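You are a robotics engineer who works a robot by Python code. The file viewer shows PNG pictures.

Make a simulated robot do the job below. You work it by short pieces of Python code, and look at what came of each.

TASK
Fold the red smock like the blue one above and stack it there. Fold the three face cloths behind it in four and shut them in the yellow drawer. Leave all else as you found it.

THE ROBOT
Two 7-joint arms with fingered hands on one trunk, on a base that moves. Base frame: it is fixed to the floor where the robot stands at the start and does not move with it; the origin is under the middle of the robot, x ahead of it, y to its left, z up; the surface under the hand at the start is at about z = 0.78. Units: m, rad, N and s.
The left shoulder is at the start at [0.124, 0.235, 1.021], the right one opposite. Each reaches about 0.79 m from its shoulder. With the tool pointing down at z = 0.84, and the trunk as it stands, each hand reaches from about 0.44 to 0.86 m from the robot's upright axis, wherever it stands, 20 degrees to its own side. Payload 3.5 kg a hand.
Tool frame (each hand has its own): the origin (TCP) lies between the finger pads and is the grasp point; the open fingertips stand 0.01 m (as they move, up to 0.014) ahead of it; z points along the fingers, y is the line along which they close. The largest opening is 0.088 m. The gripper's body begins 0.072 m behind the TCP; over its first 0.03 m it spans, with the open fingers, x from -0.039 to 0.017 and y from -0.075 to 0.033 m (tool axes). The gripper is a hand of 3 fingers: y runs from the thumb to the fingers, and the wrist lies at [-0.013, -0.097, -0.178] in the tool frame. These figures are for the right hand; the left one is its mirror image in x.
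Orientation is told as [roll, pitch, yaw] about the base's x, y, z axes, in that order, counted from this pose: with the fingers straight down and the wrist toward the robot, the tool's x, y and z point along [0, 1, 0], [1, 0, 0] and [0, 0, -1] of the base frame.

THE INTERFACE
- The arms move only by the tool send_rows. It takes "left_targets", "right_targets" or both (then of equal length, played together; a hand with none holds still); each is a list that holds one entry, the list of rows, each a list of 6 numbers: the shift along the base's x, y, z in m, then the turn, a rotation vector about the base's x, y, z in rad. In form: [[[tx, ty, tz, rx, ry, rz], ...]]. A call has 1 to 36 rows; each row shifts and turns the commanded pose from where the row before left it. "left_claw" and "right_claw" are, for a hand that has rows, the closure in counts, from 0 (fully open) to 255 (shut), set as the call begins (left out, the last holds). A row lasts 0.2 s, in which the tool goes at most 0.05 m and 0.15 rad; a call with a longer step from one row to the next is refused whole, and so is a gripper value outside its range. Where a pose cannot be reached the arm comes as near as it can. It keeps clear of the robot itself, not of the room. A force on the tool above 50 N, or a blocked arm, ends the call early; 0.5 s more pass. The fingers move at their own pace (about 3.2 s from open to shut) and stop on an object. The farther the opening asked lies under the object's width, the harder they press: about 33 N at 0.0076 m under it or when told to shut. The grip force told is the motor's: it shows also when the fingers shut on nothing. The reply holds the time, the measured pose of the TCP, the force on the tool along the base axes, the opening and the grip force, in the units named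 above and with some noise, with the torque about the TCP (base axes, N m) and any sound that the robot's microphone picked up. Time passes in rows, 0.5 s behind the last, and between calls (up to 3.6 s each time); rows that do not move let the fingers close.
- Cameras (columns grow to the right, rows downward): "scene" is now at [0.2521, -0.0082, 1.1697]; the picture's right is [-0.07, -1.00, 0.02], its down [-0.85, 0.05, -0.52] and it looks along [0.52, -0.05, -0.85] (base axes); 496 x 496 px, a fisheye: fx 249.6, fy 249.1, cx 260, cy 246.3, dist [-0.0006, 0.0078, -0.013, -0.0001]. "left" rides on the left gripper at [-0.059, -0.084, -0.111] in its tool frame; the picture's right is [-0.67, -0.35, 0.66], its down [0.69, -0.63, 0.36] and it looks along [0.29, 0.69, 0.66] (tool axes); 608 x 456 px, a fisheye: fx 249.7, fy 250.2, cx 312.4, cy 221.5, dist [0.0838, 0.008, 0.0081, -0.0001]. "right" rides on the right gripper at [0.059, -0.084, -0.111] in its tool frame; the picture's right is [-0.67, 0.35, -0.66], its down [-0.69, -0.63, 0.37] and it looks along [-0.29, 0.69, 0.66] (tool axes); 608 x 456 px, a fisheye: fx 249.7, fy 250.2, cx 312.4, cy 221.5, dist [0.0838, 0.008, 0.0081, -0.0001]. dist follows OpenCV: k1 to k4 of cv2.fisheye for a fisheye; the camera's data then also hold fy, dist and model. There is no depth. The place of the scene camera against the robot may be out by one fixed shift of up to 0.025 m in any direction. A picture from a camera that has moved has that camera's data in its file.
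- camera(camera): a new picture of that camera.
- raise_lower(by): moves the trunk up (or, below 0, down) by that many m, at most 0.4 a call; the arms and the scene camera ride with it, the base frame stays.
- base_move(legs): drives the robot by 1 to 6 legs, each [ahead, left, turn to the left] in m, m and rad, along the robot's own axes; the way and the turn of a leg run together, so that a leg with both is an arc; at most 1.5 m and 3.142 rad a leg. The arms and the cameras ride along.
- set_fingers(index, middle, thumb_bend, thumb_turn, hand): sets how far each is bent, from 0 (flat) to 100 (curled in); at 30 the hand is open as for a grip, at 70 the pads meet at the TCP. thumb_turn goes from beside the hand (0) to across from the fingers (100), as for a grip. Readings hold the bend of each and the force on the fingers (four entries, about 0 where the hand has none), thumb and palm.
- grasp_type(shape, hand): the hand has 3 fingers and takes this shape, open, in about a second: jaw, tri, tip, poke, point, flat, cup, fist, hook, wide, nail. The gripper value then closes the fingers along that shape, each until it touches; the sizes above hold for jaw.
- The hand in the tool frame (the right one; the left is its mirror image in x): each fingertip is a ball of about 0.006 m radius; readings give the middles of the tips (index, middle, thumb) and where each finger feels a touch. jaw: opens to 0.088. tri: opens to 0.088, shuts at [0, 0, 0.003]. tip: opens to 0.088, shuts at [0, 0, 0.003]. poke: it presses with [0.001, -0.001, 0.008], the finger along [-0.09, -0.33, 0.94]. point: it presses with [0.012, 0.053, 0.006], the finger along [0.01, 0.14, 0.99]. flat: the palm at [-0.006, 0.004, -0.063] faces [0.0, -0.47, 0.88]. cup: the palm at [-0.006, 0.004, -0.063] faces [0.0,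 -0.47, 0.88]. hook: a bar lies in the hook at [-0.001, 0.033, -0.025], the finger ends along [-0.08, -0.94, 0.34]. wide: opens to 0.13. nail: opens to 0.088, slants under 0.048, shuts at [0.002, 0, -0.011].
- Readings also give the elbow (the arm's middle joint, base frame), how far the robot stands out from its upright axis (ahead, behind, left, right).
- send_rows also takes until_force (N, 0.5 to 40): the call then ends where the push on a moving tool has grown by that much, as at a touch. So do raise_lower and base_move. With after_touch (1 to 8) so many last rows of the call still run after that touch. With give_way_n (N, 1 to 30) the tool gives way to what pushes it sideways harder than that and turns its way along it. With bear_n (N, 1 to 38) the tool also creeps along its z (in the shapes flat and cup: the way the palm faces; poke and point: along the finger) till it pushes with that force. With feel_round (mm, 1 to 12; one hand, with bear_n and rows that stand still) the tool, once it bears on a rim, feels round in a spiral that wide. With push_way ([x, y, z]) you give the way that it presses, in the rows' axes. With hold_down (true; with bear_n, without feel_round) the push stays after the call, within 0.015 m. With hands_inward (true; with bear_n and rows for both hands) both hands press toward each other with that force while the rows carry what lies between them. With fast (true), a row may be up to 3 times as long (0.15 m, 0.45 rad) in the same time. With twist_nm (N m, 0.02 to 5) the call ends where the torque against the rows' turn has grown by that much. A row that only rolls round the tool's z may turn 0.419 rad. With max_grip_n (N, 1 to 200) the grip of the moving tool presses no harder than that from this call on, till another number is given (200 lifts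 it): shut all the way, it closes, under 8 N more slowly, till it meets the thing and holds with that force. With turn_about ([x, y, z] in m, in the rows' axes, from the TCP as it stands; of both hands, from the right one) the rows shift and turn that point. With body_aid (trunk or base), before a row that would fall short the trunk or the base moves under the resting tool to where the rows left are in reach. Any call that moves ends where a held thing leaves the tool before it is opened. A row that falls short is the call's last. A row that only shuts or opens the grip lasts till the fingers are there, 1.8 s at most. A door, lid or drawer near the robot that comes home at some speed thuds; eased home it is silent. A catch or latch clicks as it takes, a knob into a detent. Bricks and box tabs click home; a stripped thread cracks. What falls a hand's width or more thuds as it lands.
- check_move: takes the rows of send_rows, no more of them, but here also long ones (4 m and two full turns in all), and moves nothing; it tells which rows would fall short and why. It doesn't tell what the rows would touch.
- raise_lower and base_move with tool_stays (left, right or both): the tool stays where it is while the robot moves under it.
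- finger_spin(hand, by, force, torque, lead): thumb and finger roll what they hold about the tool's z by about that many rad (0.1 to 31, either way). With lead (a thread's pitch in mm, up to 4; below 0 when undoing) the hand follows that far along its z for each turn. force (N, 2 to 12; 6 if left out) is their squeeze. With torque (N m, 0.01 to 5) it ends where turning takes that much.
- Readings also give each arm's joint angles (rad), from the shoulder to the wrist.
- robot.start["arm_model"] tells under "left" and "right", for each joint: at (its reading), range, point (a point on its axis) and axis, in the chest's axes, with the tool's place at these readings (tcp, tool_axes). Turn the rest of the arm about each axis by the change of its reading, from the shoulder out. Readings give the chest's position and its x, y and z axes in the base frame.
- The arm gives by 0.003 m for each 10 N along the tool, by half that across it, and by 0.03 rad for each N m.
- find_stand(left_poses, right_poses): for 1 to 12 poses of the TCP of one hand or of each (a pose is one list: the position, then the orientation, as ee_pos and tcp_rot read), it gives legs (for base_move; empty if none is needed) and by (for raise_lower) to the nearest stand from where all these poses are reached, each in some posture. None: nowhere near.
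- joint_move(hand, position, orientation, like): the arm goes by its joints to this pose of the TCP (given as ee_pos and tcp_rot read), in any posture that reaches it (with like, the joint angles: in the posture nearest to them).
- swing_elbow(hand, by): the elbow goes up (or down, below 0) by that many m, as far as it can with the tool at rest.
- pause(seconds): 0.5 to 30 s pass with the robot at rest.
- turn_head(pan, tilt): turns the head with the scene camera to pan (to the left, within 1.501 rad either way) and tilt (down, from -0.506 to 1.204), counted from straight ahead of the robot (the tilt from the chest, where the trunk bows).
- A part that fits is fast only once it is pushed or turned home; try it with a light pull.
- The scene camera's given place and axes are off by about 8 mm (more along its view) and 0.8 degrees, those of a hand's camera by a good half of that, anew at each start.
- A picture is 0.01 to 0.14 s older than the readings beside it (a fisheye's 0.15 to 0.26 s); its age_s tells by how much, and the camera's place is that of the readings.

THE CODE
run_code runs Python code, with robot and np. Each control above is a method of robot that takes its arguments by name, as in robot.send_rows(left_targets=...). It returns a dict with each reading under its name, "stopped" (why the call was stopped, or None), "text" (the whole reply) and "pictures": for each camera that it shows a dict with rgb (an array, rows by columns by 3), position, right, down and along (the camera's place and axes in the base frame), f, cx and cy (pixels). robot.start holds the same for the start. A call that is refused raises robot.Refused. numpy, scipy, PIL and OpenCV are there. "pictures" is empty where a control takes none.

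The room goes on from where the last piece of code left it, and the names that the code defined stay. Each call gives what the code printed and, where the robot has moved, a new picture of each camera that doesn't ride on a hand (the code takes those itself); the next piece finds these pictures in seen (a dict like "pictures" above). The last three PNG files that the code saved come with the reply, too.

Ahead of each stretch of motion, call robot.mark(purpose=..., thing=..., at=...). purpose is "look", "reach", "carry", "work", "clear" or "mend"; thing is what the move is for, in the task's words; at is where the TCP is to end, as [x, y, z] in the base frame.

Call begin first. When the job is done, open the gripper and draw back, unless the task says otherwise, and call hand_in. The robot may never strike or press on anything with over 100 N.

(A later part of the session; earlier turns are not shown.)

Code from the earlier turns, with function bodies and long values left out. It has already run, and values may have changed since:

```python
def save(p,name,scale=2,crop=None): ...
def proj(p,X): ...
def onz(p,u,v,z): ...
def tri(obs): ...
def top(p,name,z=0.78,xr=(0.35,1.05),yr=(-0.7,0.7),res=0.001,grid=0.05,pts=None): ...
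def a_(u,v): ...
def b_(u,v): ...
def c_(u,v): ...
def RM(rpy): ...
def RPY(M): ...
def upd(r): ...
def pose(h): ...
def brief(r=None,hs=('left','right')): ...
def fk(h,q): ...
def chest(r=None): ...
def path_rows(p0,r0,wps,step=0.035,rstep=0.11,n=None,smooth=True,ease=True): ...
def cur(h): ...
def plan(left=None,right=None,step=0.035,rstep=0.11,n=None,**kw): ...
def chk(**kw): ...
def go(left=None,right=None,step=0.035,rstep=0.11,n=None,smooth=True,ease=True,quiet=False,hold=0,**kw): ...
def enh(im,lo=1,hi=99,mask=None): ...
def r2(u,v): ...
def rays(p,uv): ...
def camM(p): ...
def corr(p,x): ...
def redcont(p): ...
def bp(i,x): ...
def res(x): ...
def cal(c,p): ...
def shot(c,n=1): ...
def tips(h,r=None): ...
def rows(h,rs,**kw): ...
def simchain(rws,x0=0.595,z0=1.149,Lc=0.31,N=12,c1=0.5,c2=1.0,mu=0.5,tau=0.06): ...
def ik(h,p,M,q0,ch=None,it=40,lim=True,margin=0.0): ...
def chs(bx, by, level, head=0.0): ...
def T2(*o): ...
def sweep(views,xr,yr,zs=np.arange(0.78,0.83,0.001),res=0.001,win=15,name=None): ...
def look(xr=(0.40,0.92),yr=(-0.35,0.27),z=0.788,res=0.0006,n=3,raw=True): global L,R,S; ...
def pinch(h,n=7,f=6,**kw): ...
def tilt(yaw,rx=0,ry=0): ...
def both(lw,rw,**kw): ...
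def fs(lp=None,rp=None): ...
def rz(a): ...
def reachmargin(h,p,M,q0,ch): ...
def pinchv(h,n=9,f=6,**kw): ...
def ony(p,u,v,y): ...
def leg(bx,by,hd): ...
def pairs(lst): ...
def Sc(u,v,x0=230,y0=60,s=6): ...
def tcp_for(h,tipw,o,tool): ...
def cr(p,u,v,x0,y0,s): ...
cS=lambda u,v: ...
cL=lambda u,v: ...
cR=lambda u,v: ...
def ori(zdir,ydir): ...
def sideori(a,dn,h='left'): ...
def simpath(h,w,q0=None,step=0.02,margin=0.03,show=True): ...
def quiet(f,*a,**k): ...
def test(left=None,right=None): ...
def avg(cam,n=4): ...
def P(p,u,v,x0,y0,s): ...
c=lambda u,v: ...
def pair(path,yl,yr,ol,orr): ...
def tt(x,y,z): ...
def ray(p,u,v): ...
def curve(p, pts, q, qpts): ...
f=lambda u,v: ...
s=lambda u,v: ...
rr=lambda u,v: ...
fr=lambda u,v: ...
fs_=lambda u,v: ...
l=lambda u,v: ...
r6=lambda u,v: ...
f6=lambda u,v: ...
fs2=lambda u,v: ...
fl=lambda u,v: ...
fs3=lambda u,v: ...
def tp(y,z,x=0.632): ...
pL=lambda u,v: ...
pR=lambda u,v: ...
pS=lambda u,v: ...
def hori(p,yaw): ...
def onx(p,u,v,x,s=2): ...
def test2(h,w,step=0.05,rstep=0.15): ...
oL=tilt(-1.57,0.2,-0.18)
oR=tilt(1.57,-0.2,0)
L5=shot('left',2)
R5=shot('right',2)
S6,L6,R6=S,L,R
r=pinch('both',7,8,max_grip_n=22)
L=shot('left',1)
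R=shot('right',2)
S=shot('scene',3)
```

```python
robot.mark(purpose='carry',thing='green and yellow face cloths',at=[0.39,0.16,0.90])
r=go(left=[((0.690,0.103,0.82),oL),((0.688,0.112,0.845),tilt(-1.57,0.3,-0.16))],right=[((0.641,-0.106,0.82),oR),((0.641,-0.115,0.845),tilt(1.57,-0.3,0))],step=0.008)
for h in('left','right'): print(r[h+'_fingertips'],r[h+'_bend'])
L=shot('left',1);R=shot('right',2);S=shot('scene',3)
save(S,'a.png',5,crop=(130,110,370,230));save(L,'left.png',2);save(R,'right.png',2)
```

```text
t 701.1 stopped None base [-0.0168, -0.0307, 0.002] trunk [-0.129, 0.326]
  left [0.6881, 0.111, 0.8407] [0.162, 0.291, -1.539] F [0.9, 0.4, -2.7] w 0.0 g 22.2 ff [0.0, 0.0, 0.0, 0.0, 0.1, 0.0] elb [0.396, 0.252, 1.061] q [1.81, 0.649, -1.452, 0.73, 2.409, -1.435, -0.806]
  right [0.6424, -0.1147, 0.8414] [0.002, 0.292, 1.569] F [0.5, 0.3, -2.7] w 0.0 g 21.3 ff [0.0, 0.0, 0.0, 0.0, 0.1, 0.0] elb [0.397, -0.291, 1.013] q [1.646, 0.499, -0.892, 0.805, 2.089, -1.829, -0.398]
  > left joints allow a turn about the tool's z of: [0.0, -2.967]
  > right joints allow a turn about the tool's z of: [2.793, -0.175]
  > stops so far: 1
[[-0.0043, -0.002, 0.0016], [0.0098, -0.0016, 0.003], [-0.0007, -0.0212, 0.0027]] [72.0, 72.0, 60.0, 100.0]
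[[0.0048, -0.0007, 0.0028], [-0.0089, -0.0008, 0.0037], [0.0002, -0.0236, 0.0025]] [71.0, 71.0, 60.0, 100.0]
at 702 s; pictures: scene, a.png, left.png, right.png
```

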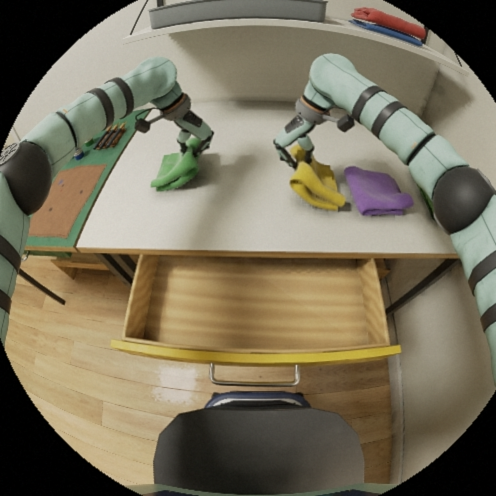

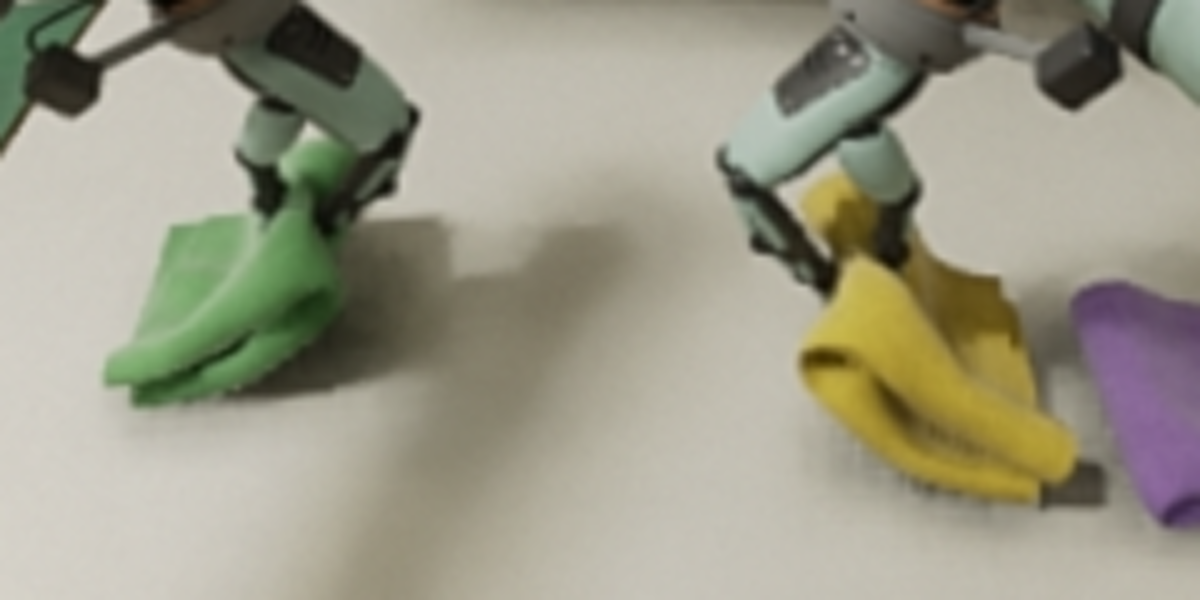

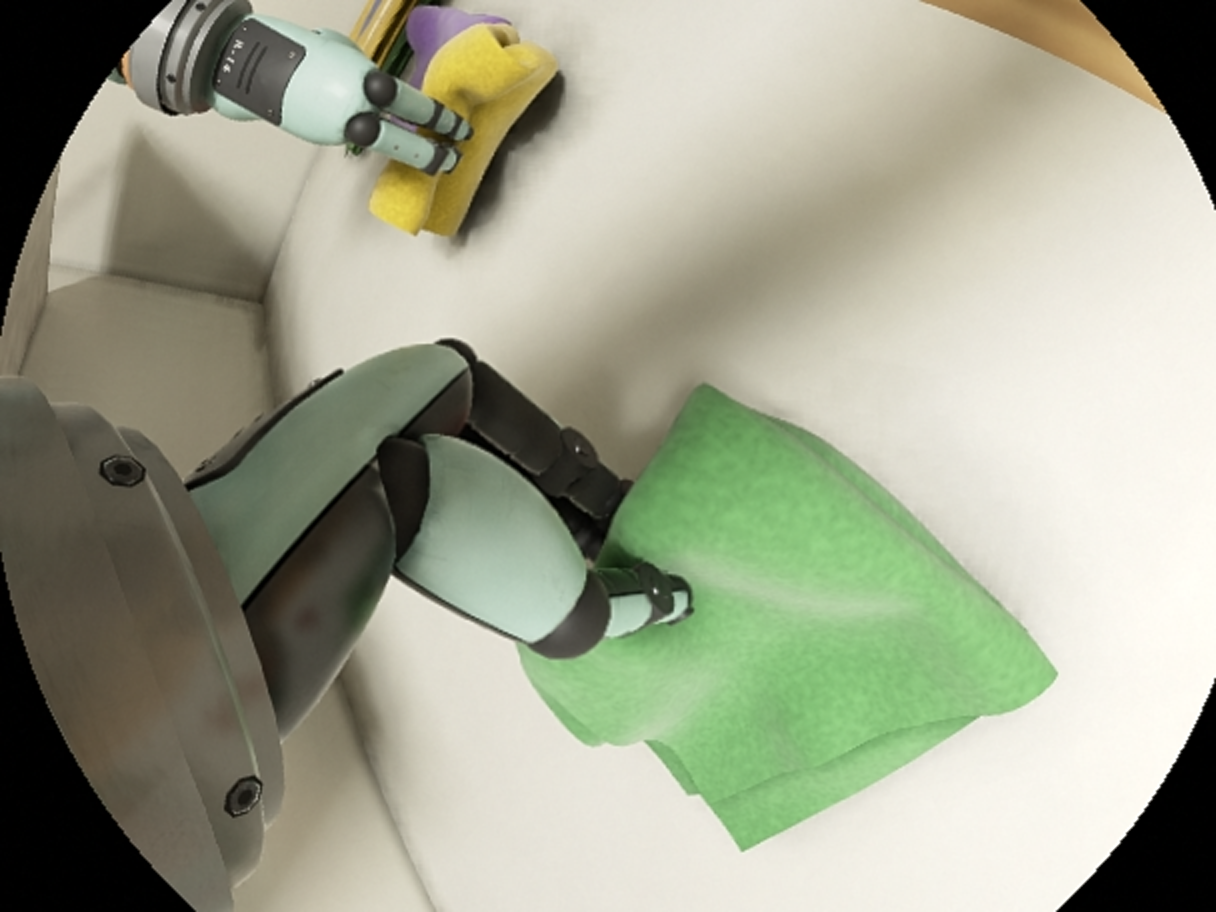

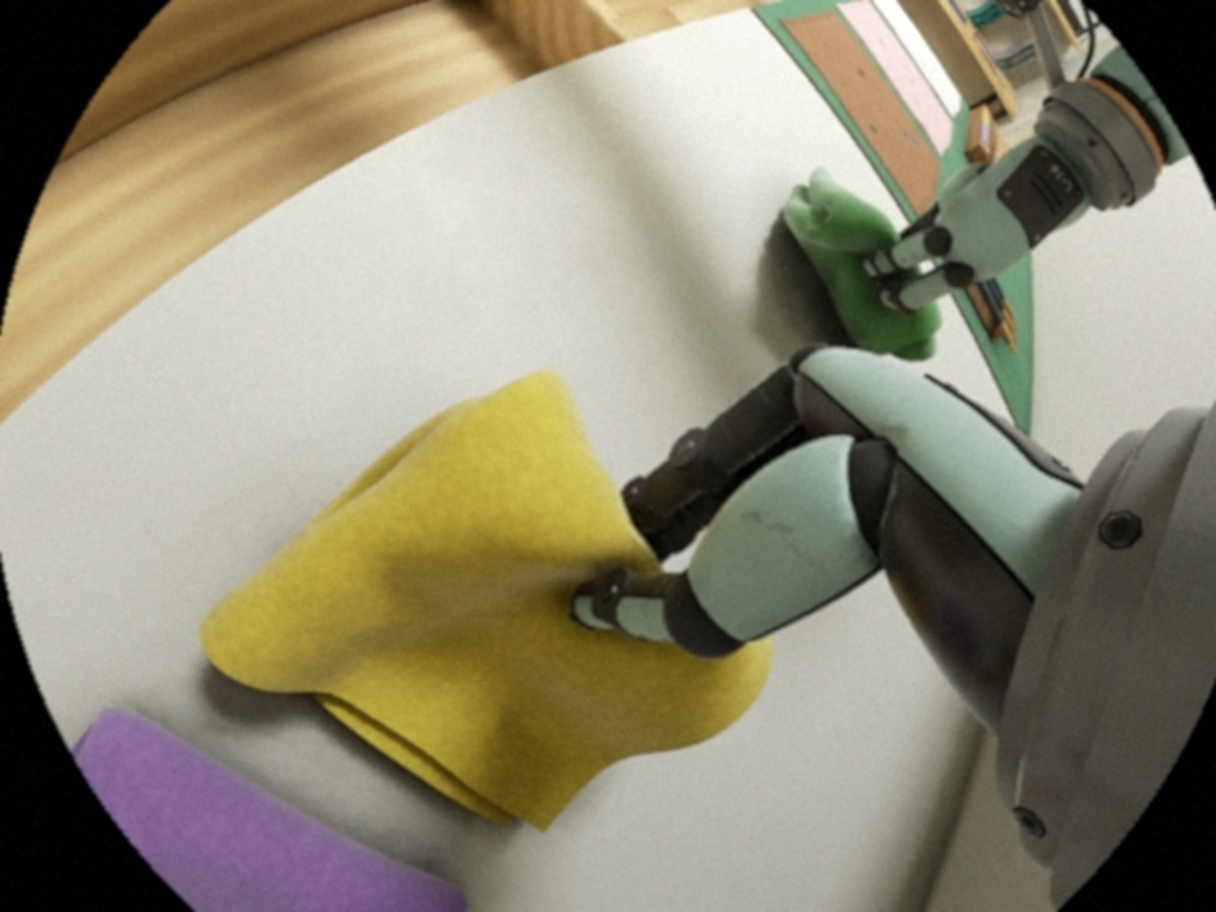

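```python
r=go(left=[((0.68,0.135,0.895),tilt(-1.57,0.4,-0.12)),((0.645,0.14,0.935),tilt(-1.57,0.45,-0.05))],right=[((0.638,-0.135,0.895),tilt(1.57,-0.4,0)),((0.615,-0.145,0.935),tilt(1.57,-0.45,0))],step=0.014)
for h in('left','right'): print(r[h+'_fingertips'],r[h+'_bend'])
L=shot('left',1);R=shot('right',2);S=shot('scene',3)
save(S,'a.png',5,crop=(120,80,380,230));save(L,'left.png',2);save(R,'right.png',2)
```

```text
t 704.7 stopped None base [-0.0169, -0.0307, 0.002] trunk [-0.129, 0.326]
  left [0.6447, 0.1404, 0.9351] [0.052, 0.455, -1.566] F [-0.2, 2.3, -0.3] w 0.0 g 21.5 ff [0.1, 0.1, 0.0, 0.0, 0.1, 0.0] elb [0.383, 0.271, 1.124] q [1.998, 0.775, -1.527, 0.897, 2.55, -1.768, -0.511]
  right [0.614, -0.1457, 0.9353] [-0.005, 0.454, 1.569] F [3.0, 0.5, 0.2] w 0.0 g 22.1 ff [0.1, 0.0, 0.0, 0.1, 0.0, 0.1] elb [0.395, -0.318, 1.067] q [1.785, 0.642, -0.958, 1.014, 2.29, -2.122, -0.082]
  > left joints allow a turn about the tool's z of: [0.349, -3.142]
  > right joints allow a turn about the tool's z of: [2.967, -0.349]
  > stops so far: 1
[[-0.0048, -0.003, 0.0017], [0.0101, -0.0032, 0.0024], [-0.0007, -0.0212, 0.0027]] [72.0, 72.0, 60.0, 100.0]
[[0.0049, -0.0012, 0.0029], [-0.0089, -0.0008, 0.0037], [0.0002, -0.0236, 0.0025]] [71.0, 72.0, 59.0, 100.0]
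at 705 s; pictures: scene, a.png, left.png, right.png
```

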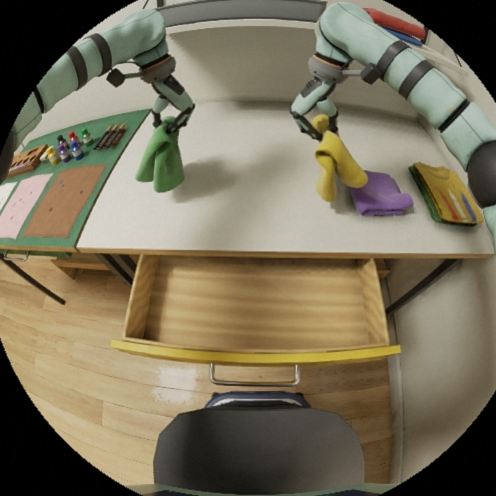

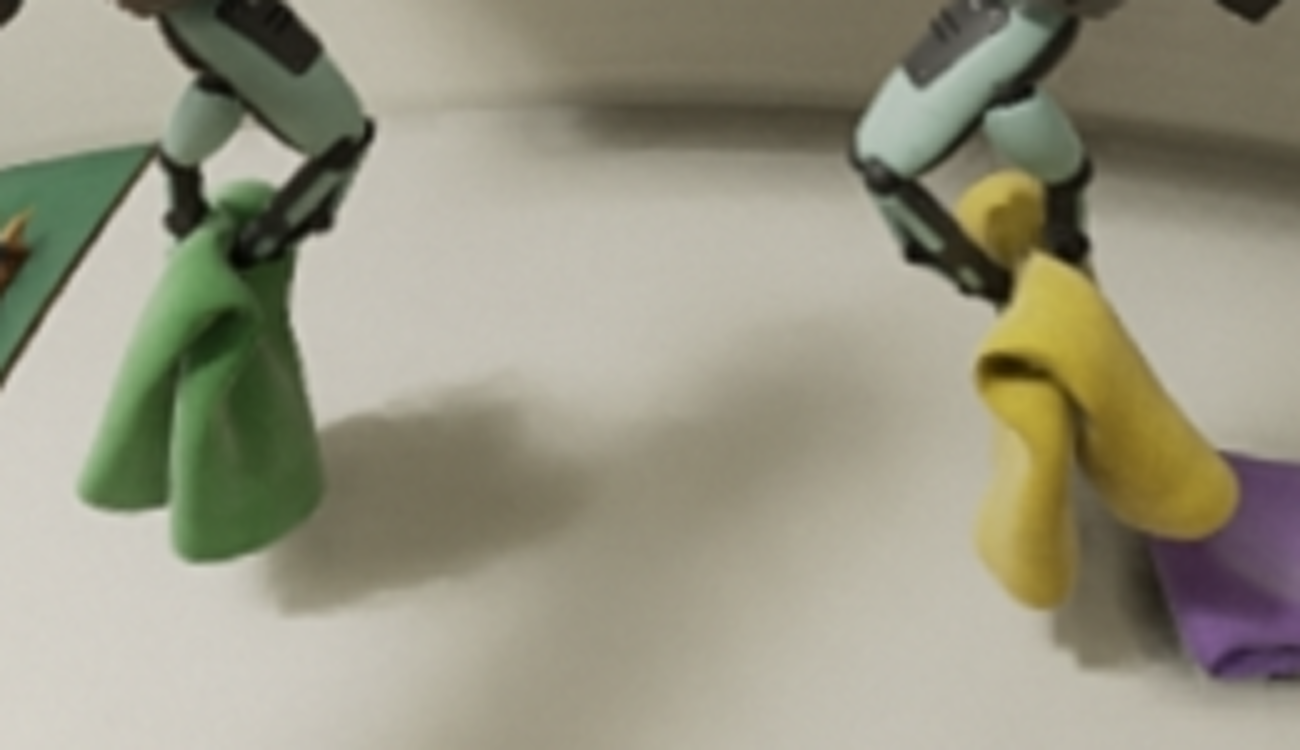

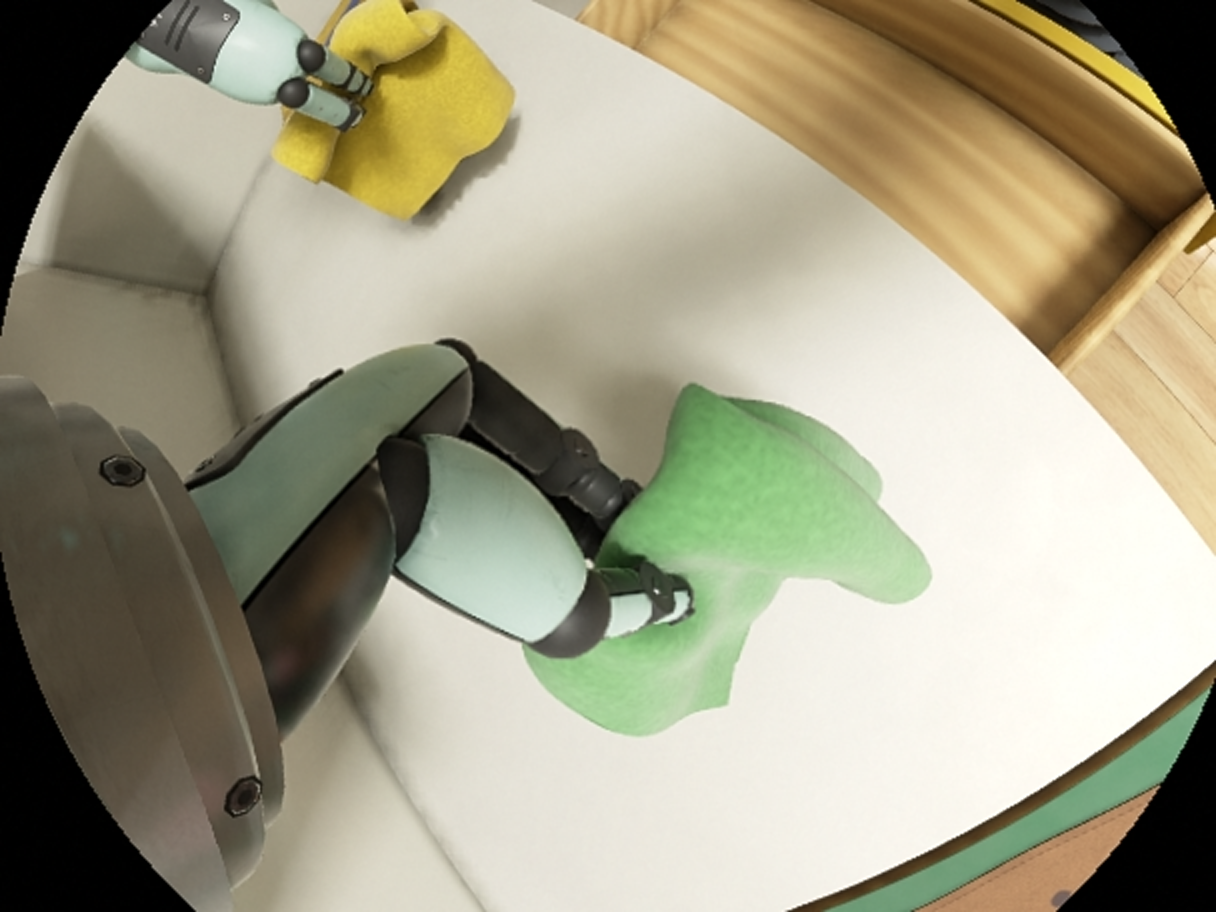

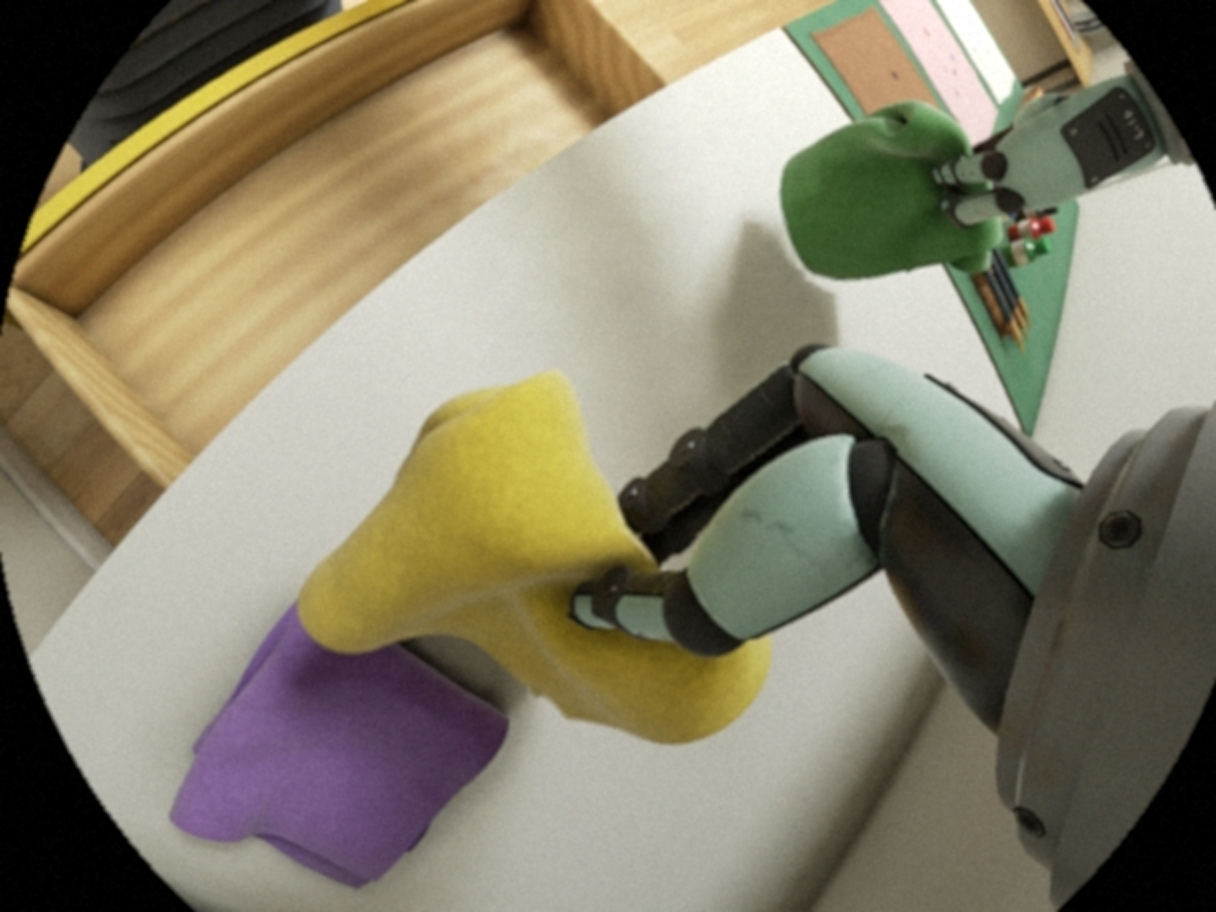

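```python
pS=lambda u,v:P(S,u,v,120,80,5)
def rel(h,*o):
    X,e=T2(*o);return (X-pose(h)[0]).round(3),e.max().round(4)
print('G low near',rel('left',pS(195,558),(R,787,175,2)),rel('left',pS(195,558),(L,878,480,2)))
print('G low far',rel('left',pS(320,495),(R,822,272,2)))
print('G up near',rel('left',pS(88,497),(L,922,585,2)))
print('G closed near',rel('left',pS(240,305),(L,692,385,2)))
print('G closed far',rel('left',pS(250,188),(R,985,265,2)))
print('Y low near',rel('right',pS(1040,603),(L,512,95,2)))
print('Y low far',rel('right',pS(1000,480),(L,408,217,2)))
print('Y up near',rel('right',pS(1225,510),(R,310,625,2)))
print('Y closed near',rel('right',pS(982,358),(R,555,373,2)))
print('Y closed far',rel('right',pS(975,195),(L,280,160,2)))
for q in [(408,217),(465,160),(512,95)]:
    print([ (onz(L,q[0]/2,q[1]/2,z)-pose('right')[0]).round(3) for z in (0.80,0.81,0.82,0.83)])
```

```text
G low near (array([-0.045,  0.036, -0.116]), np.float64(0.0008)) (array([-0.061,  0.032, -0.103]), np.float64(0.0049))
G low far (array([ 0.027,  0.002, -0.133]), np.float64(0.0129))
G up near (array([-0.048,  0.075, -0.074]), np.float64(0.0029))
G closed near (array([-0.048, -0.021,  0.013]), np.float64(0.0007))
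G closed far (array([ 0.075,  0.013, -0.003]), np.float64(0.0003))
Y low near (array([-0.06 , -0.03 , -0.103]), np.float64(0.0022))
Y low far (array([ 0.055, -0.043, -0.118]), np.float64(0.0163))
Y up near (array([-0.043, -0.099, -0.06 ]), np.float64(0.0025))
Y closed near (array([-0.045,  0.014,  0.008]), np.float64(0.0048))
Y closed far (array([ 0.048, -0.003,  0.021]), np.float64(0.0034))
[array([ 0.076, -0.091, -0.135]), array([ 0.072, -0.077, -0.125]), array([ 0.068, -0.062, -0.115]), array([ 0.064, -0.047, -0.105])]
[array([ 0.003, -0.068, -0.135]), array([ 0.001, -0.055, -0.125]), array([-0.   , -0.041, -0.115]), array([-0.002, -0.027, -0.105])]
[array([-0.064, -0.07 , -0.135]), array([-0.063, -0.056, -0.125]), array([-0.062, -0.042, -0.115]), array([-0.061, -0.028, -0.105])]
at 705 s; pictures: none, as the robot has not moved
```

```python
wl=[((0.47,0.12,0.94),tilt(-1.57,0.38,0)),((0.39,0.108,0.915),tilt(-1.57,0.32,0)),((0.386,0.105,0.86),tilt(-1.57,0.3,0)),((0.386,0.11,0.815),tilt(-1.57,0.3,0))]
wr=[((0.46,-0.155,0.94),tilt(1.57,-0.38,0)),((0.386,-0.16,0.915),tilt(1.57,-0.3,0)),((0.382,-0.16,0.86),tilt(1.57,-0.27,0)),((0.382,-0.165,0.815),tilt(1.57,-0.27,0))]
test(left=wl,right=wr)
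robot.mark(purpose='carry',thing='green and yellow face cloths into the yellow drawer',at=[0.386,0.075,0.692])
r=go(left=wl,right=wr,step=0.022)
L=shot('left',1);R=shot('right',2);S=shot('scene',3)
save(S,'a.png',3,crop=(80,130,440,400));save(L,'left.png',2);save(R,'right.png',2)
```

```text
every row is in reach
left fingertips at the last pose, as now bent (base frame): [[0.381, 0.113, 0.813], [0.396, 0.113, 0.814], [0.386, 0.131, 0.818]]
right fingertips at the last pose, as now bent (base frame): [[0.378, -0.166, 0.813], [0.392, -0.166, 0.811], [0.383, -0.187, 0.818]]
left elbow zmin 1.103 ymin 0.280 ymax 0.409 end [0.312 0.409 1.103] err 0.0003 q [ 1.8   1.27 -1.6   2.25  1.95 -1.07  0.03]
right elbow zmin 0.969 ymin -0.479 ymax -0.327 end [ 0.301 -0.479  0.969] err 0.0002 q [ 1.16  1.08 -0.83  2.25  1.98 -1.64  0.26]
t 711.0 stopped None base [-0.0169, -0.0307, 0.002] trunk [-0.129, 0.326]
  left [0.386, 0.1098, 0.8145] [-0.002, 0.304, -1.569] F [-1.3, 0.8, -2.4] w 0.0 g 22.3 ff [0.0, 0.1, 0.0, 0.0, 0.1, 0.1] elb [0.31, 0.408, 1.108] q [1.819, 1.269, -1.621, 2.258, 1.951, -1.063, 0.038]
  right [0.3829, -0.164, 0.8155] [0.004, 0.271, 1.573] F [1.3, 1.8, 1.9] w 0.0 g 22.0 ff [0.0, 0.1, 0.0, 0.0, 0.0, 0.0] elb [0.302, -0.48, 0.977] q [1.194, 1.096, -0.857, 2.251, 1.984, -1.621, 0.258]
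  > left joints allow a turn about the tool's z of: [1.396, -0.873]
  > right joints allow a turn about the tool's z of: [0.873, -1.396]
  > stops so far: 1
at 712 s; pictures: scene, a.png, left.png, right.png
```

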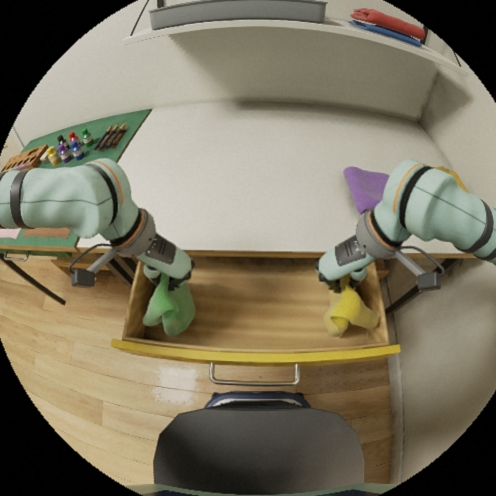

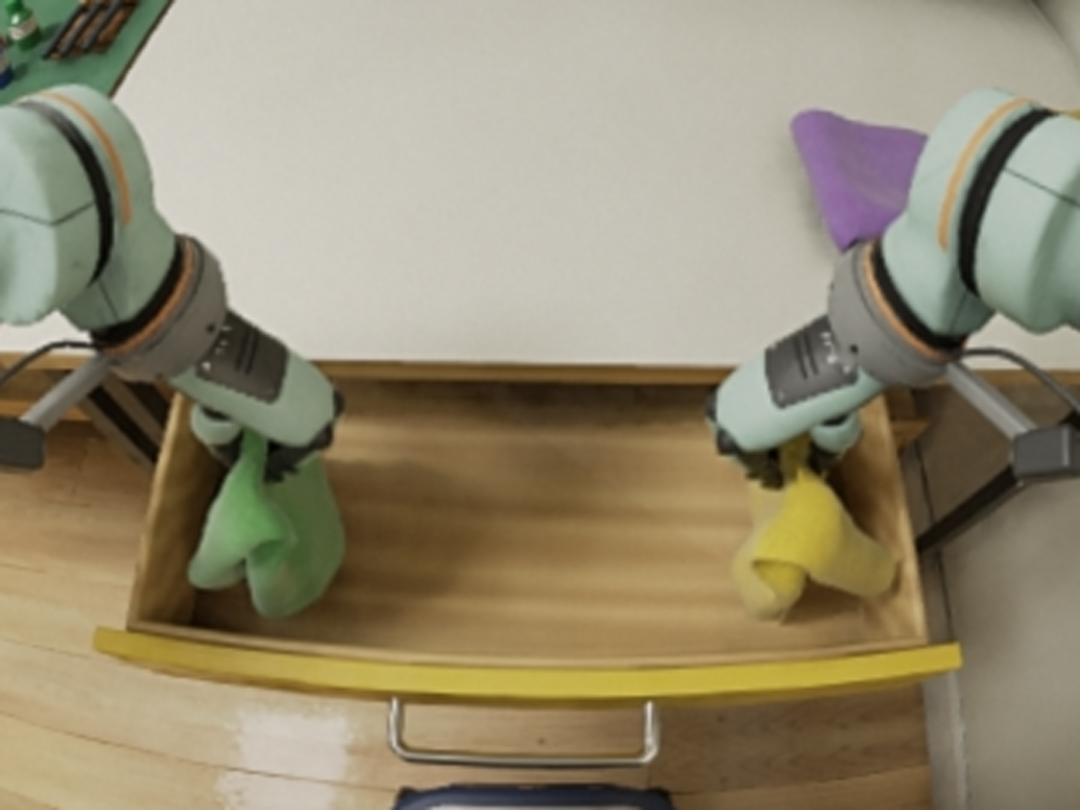

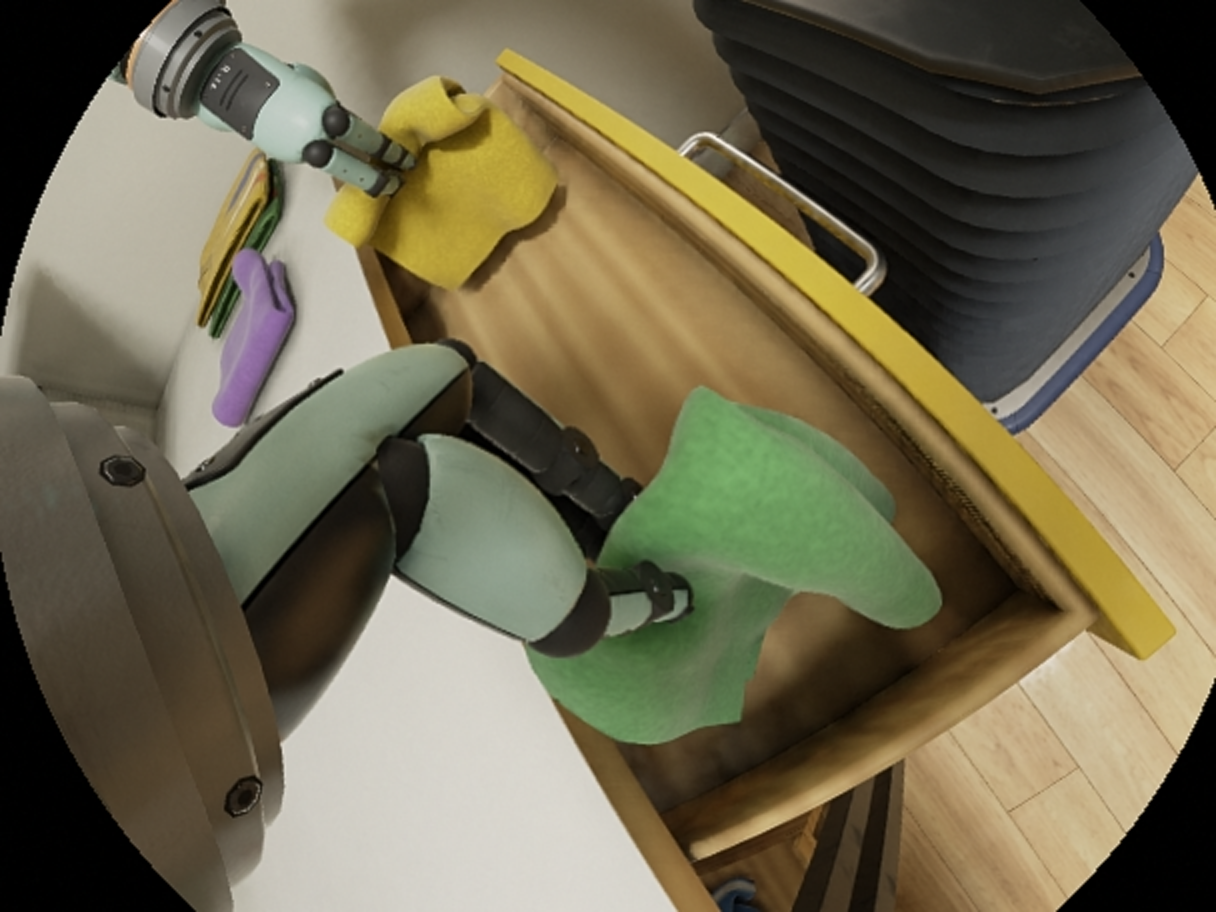

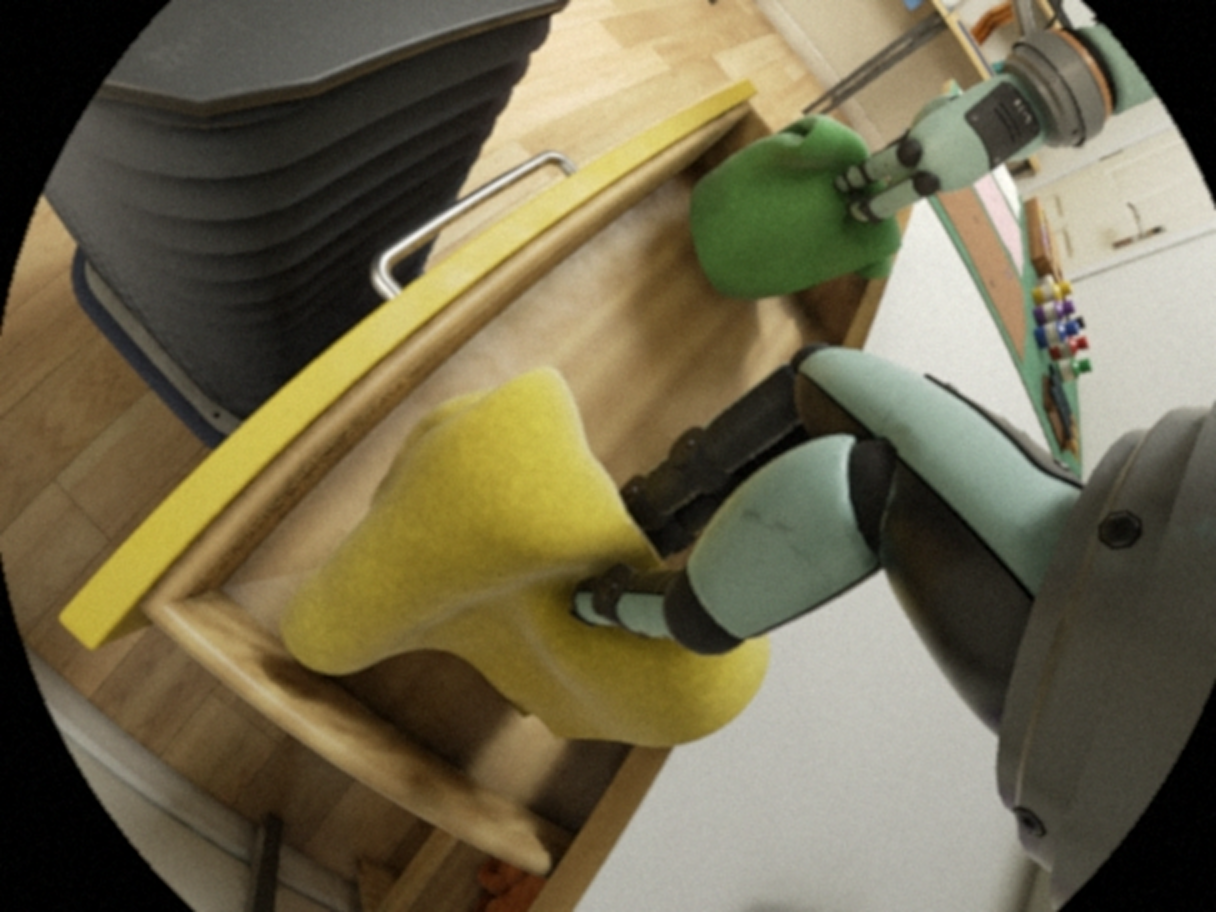

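```python
pS=lambda u,v:P(S,u,v,80,130,3)
print('G low near',T2(pS(272,615),(R,697,195,2)),T2(pS(272,615),(L,893,505,2)))
print('G low mid',T2(pS(343,545),(R,730,296,2)))
print('G up near',T2(pS(193,582),(L,932,615,2)))
print('Y low near',T2(pS(765,617),(L,557,180,2)))
print('Y up near',T2(pS(890,585),(R,298,650,2)))
print('floor FL',T2((L,1022,588,2),(S6,290,678,2)),T2((L,1022,588,2),(R6,432,38,2)))
print('floor FR',T2((R,218,592,2),(L5,690,87,2)),T2((R,218,592,2),(S6,743,690,2)))
print('rim FL',T2((L,1062,610,2),pS(138,622)))
print('rim FR',T2((R,162,603,2),pS(918,638)))
for q in [(452,288),(505,235),(557,180)]:
    print([ (onz(L,q[0]/2,q[1]/2,z)).round(3) for z in (0.68,0.69,0.70,0.71)])
```

```text
G low near (array([0.328 , 0.1363, 0.7042]), array([0.0068, 0.0068])) (array([0.3212, 0.1399, 0.6929]), array([0.0025, 0.0025]))
G low mid (array([0.394 , 0.093 , 0.6945]), array([0.0169, 0.0169]))
G up near (array([0.3362, 0.1885, 0.7204]), array([0.0008, 0.0008]))
Y low near (array([ 0.3217, -0.1933,  0.699 ]), array([0.0001, 0.0001]))
Y up near (array([ 0.3331, -0.2596,  0.7505]), array([0.0093, 0.0093]))
floor FL (array([0.3053, 0.2026, 0.6936]), array([0.009, 0.009])) (array([0.3011, 0.2181, 0.6702]), array([0.0057, 0.0057]))
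floor FR (array([ 0.294 , -0.2728,  0.6677]), array([0.005, 0.005])) (array([ 0.2994, -0.2709,  0.6927]), array([0.0027, 0.0027]))
rim FL (array([0.2986, 0.2126, 0.746 ]), array([0.0005, 0.0005]))
rim FR (array([ 0.2914, -0.2785,  0.743 ]), array([0.004, 0.004]))
[array([ 0.459, -0.238,  0.68 ]), array([ 0.454, -0.224,  0.69 ]), array([ 0.449, -0.209,  0.7  ]), array([ 0.444, -0.195,  0.71 ])]
[array([ 0.388, -0.224,  0.68 ]), array([ 0.385, -0.211,  0.69 ]), array([ 0.383, -0.197,  0.7  ]), array([ 0.381, -0.183,  0.71 ])]
[array([ 0.321, -0.218,  0.68 ]), array([ 0.322, -0.205,  0.69 ]), array([ 0.322, -0.191,  0.7  ]), array([ 0.322, -0.177,  0.71 ])]
at 712 s; pictures: none, as the robot has not moved
```

```python
tl=lambda a:tilt(-1.57,a,0); tr=lambda a:tilt(1.57,-a,0)
wl=[((0.388,0.168,0.816),tl(0.36)),((0.388,0.165,0.808),tl(0.4)),((0.388,0.14,0.795),tl(0.45)),((0.388,0.10,0.78),tl(0.48)),((0.388,0.062,0.753),tl(0.5)),((0.388,0.041,0.725),tl(0.48)),((0.388,0.035,0.707),tl(0.45))]
test(left=wl)
r=go(left=wl,step=0.012)
L=shot('left',1);R=shot('right',2);S=shot('scene',3)
save(S,'a.png',3,crop=(80,130,440,400));save(L,'left.png',2);save(R,'right.png',2)
```

```text
every row is in reach
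left fingertips at the last pose, as now bent (base frame): [[0.383, 0.037, 0.706], [0.398, 0.038, 0.705], [0.388, 0.054, 0.713]]
left elbow zmin 1.036 ymin 0.302 ymax 0.430 end [0.382 0.302 1.036] err 0.0002 q [ 1.71  0.79 -1.73  1.99  1.65 -1.1   0.34]
t 716.3 stopped None base [-0.0169, -0.0307, 0.002] trunk [-0.129, 0.326]
  left [0.3884, 0.0338, 0.7075] [0.003, 0.449, -1.567] F [0.5, 1.2, -0.6] w 0.0 g 21.8 ff [0.0, 0.0, 0.1, 0.0, 0.0, 0.1] elb [0.382, 0.303, 1.038] q [1.707, 0.792, -1.723, 2.007, 1.637, -1.101, 0.361]
  > left joints allow a turn about the tool's z of: [1.745, -1.745]
  > stops so far: 1
at 716 s; pictures: scene, a.png, left.png, right.png
```

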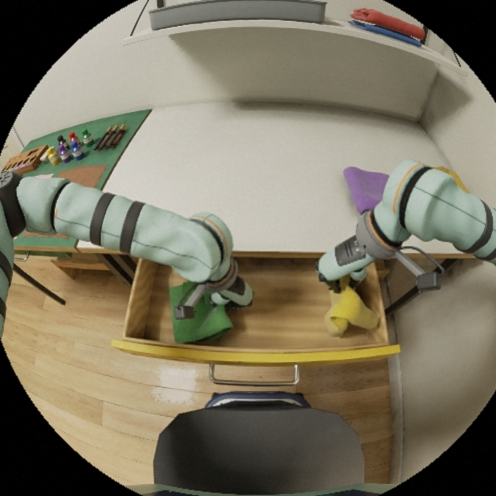

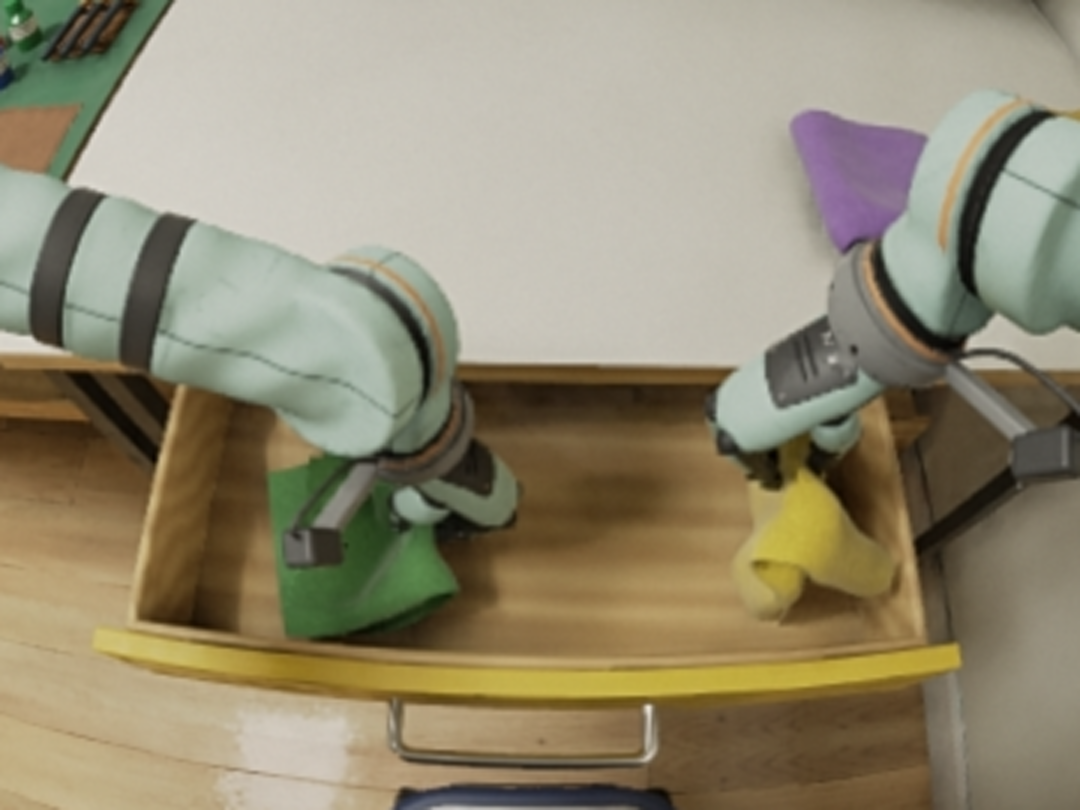

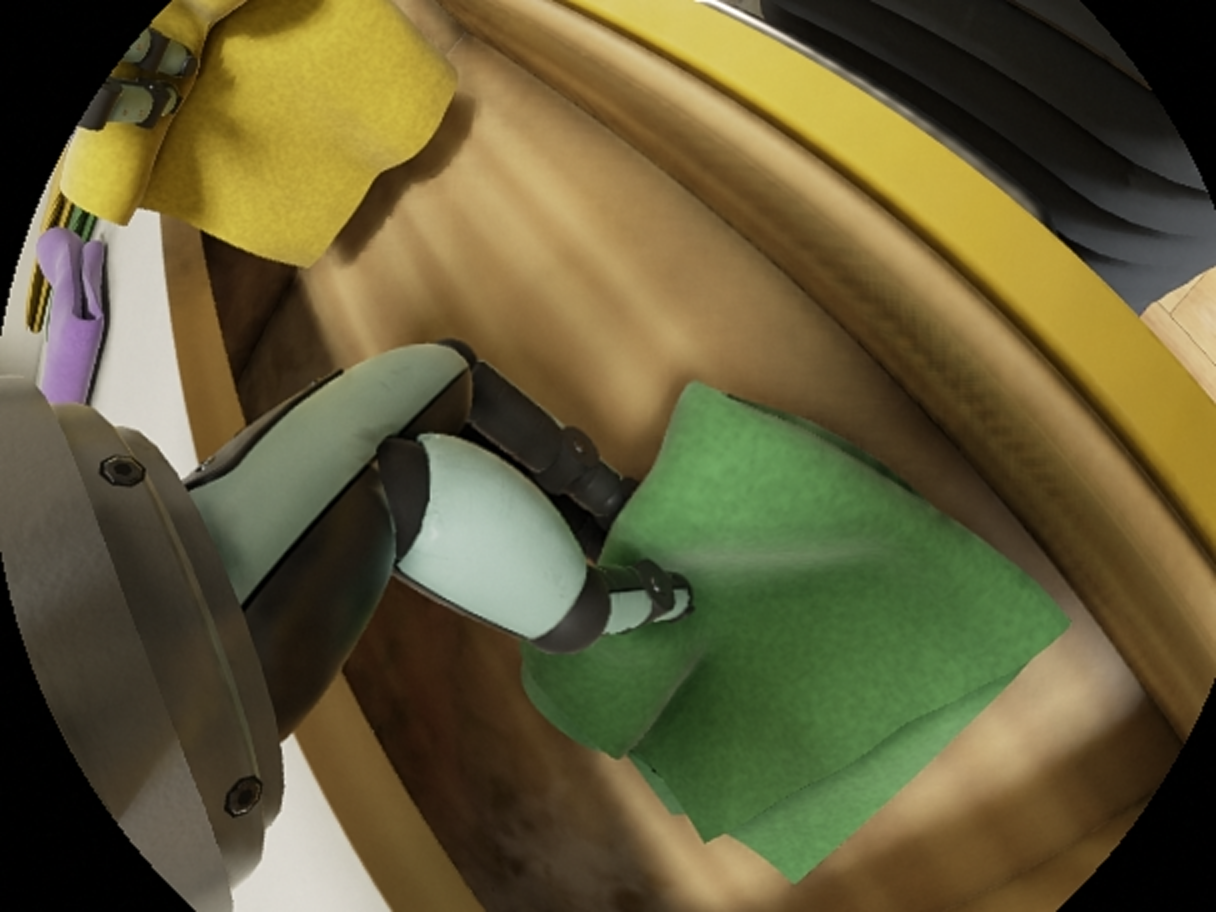

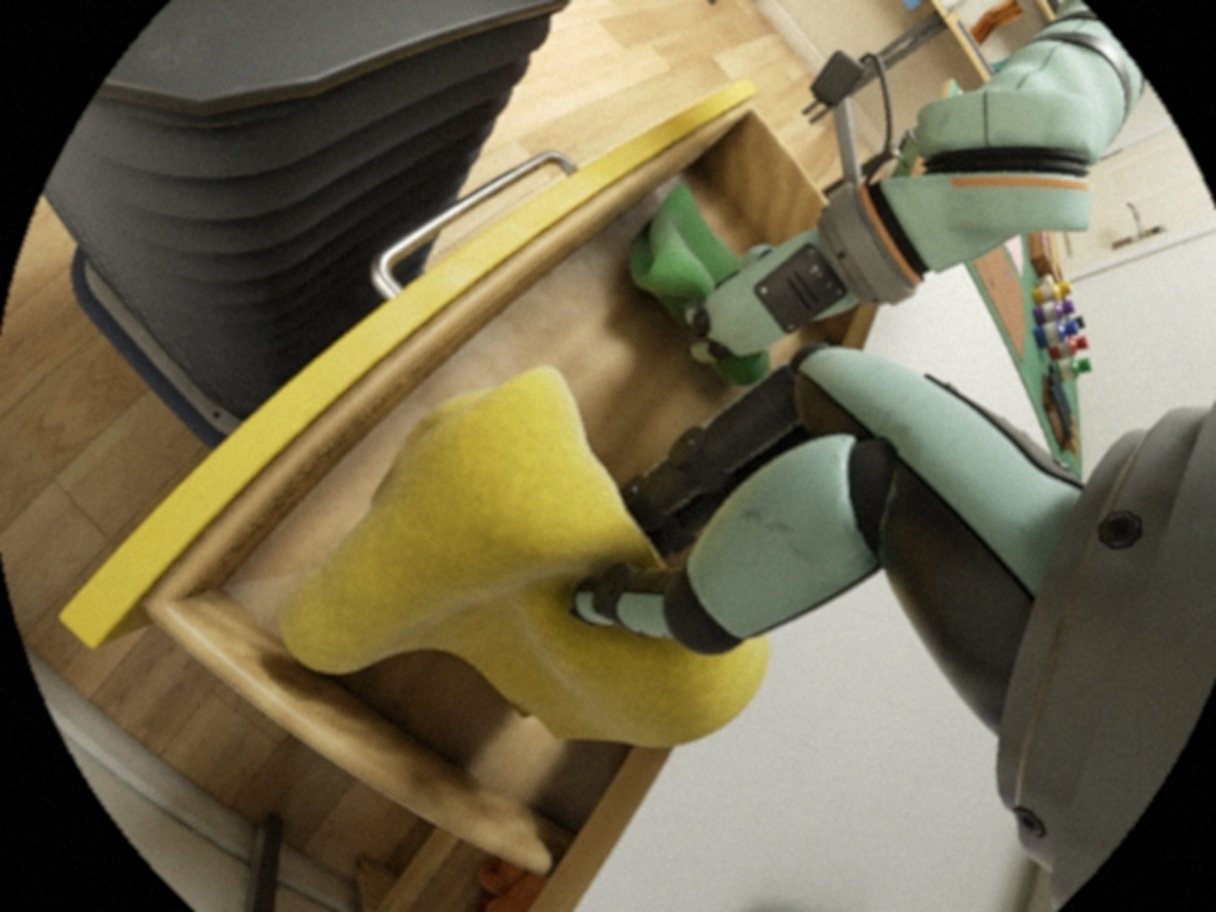

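```python
print('near open corner',T2(pS(288,638),(L,1070,622,2)),T2((R,682,183,2),(L,1070,622,2)))
print('far open corner',T2(pS(269,472),(L,795,883,2)))
print('floor FL',T2((L,1186,740,2),(S6,290,678,2)),T2((L,1186,740,2),(R,686,168,2)))
print('floor FR',T2((L,470,35,2),(R,218,592,2)))
print('back R floor?',[onz(L,240/2,385/2,z).round(3) for z in (0.67,0.68)])
top(L,'left.png',z=0.682,xr=(0.28,0.56),yr=(-0.05,0.25),res=0.0004,grid=0.02,pts=tips('left'))
```

```text
near open corner (array([0.3072, 0.1226, 0.7078]), array([0.0024, 0.0024])) (array([0.3144, 0.1205, 0.715 ]), array([0.0054, 0.0054]))
far open corner (array([0.4296, 0.157 , 0.6921]), array([0.0019, 0.0019]))
floor FL (array([0.305 , 0.1865, 0.7012]), array([0.0065, 0.0065])) (array([0.3037, 0.198 , 0.6774]), array([0.0067, 0.0067]))
floor FR (array([ 0.2941, -0.2733,  0.6721]), array([0.005, 0.005]))
back R floor? [array([ 0.607, -0.284,  0.67 ]), array([ 0.591, -0.265,  0.68 ])]
at 716 s; pictures: left.png
```

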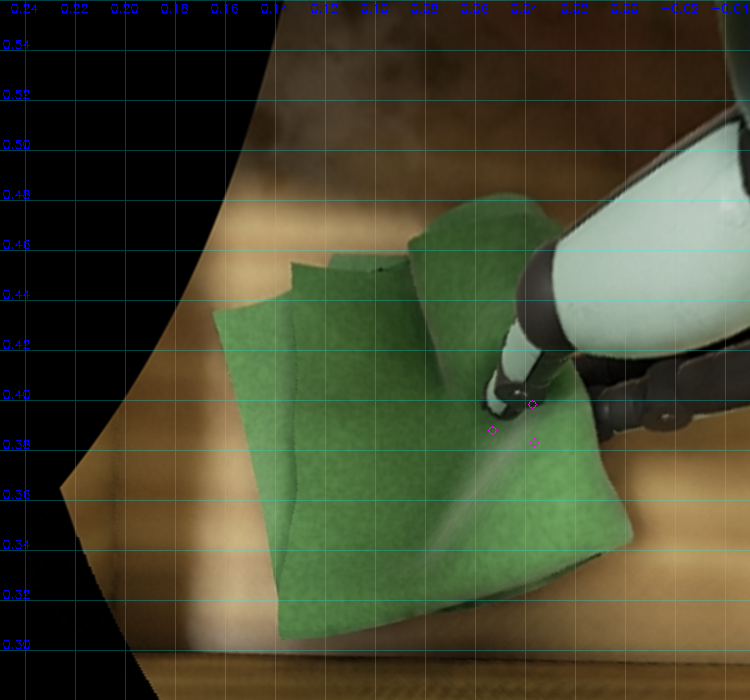

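```python
wl=[((0.393,0.05,0.699),tilt(-1.62,0.45,0)),((0.399,0.08,0.695),tilt(-1.69,0.45,0))]
wr=[((0.384,-0.182,0.805),tr(0.3)),((0.384,-0.165,0.791),tr(0.38)),((0.384,-0.135,0.772),tr(0.45)),((0.384,-0.105,0.745),tr(0.48)),((0.384,-0.093,0.72),tr(0.47)),((0.384,-0.092,0.706),tr(0.45))]
test(left=wl,right=wr)
r=go(left=wl,right=wr,step=0.011)
L=shot('left',1);R=shot('right',2);S=shot('scene',3)
save(S,'a.png',3,crop=(80,130,440,400));save(L,'left.png',2);save(R,'right.png',2)
```

```text
every row is in reach
left fingertips at the last pose, as now bent (base frame): [[0.394, 0.084, 0.694], [0.409, 0.083, 0.692], [0.401, 0.1, 0.701]]
right fingertips at the last pose, as now bent (base frame): [[0.379, -0.092, 0.702], [0.393, -0.094, 0.701], [0.384, -0.113, 0.712]]
left elbow zmin 1.031 ymin 0.308 ymax 0.336 end [0.367 0.336 1.031] err 0.0002 q [ 1.64  0.9  -1.72  1.95  1.76 -1.08  0.02]
right elbow zmin 0.906 ymin -0.482 ymax -0.384 end [ 0.34  -0.384  0.906] err 0.0003 q [ 1.2   0.69 -1.15  1.98  1.65 -1.72  0.42]
t 720.1 stopped None base [-0.0168, -0.0307, 0.002] trunk [-0.129, 0.326]
  left [0.3988, 0.0798, 0.6961] [-0.058, 0.447, -1.703] F [-1.1, -0.4, -1.1] w 0.0 g 21.8 ff [0.0, 0.0, 0.0, 0.0, 0.0, 0.0] elb [0.367, 0.337, 1.032] q [1.653, 0.906, -1.719, 1.977, 1.754, -1.091, 0.042]
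  right [0.3841, -0.0916, 0.706] [-0.005, 0.449, 1.564] F [3.1, 0.4, 0.2] w 0.0 g 22.1 ff [0.0, 0.0, 0.0, 0.0, 0.0, 0.0] elb [0.341, -0.3849, 0.908] q [1.211, 0.7, -1.152, 2.005, 1.646, -1.717, 0.442]
  > left joints allow a turn about the tool's z of: [2.094, -1.745]
  > right joints allow a turn about the tool's z of: [1.396, -1.745]
  > stops so far: 1
at 720 s; pictures: scene, a.png, left.png, right.png
```

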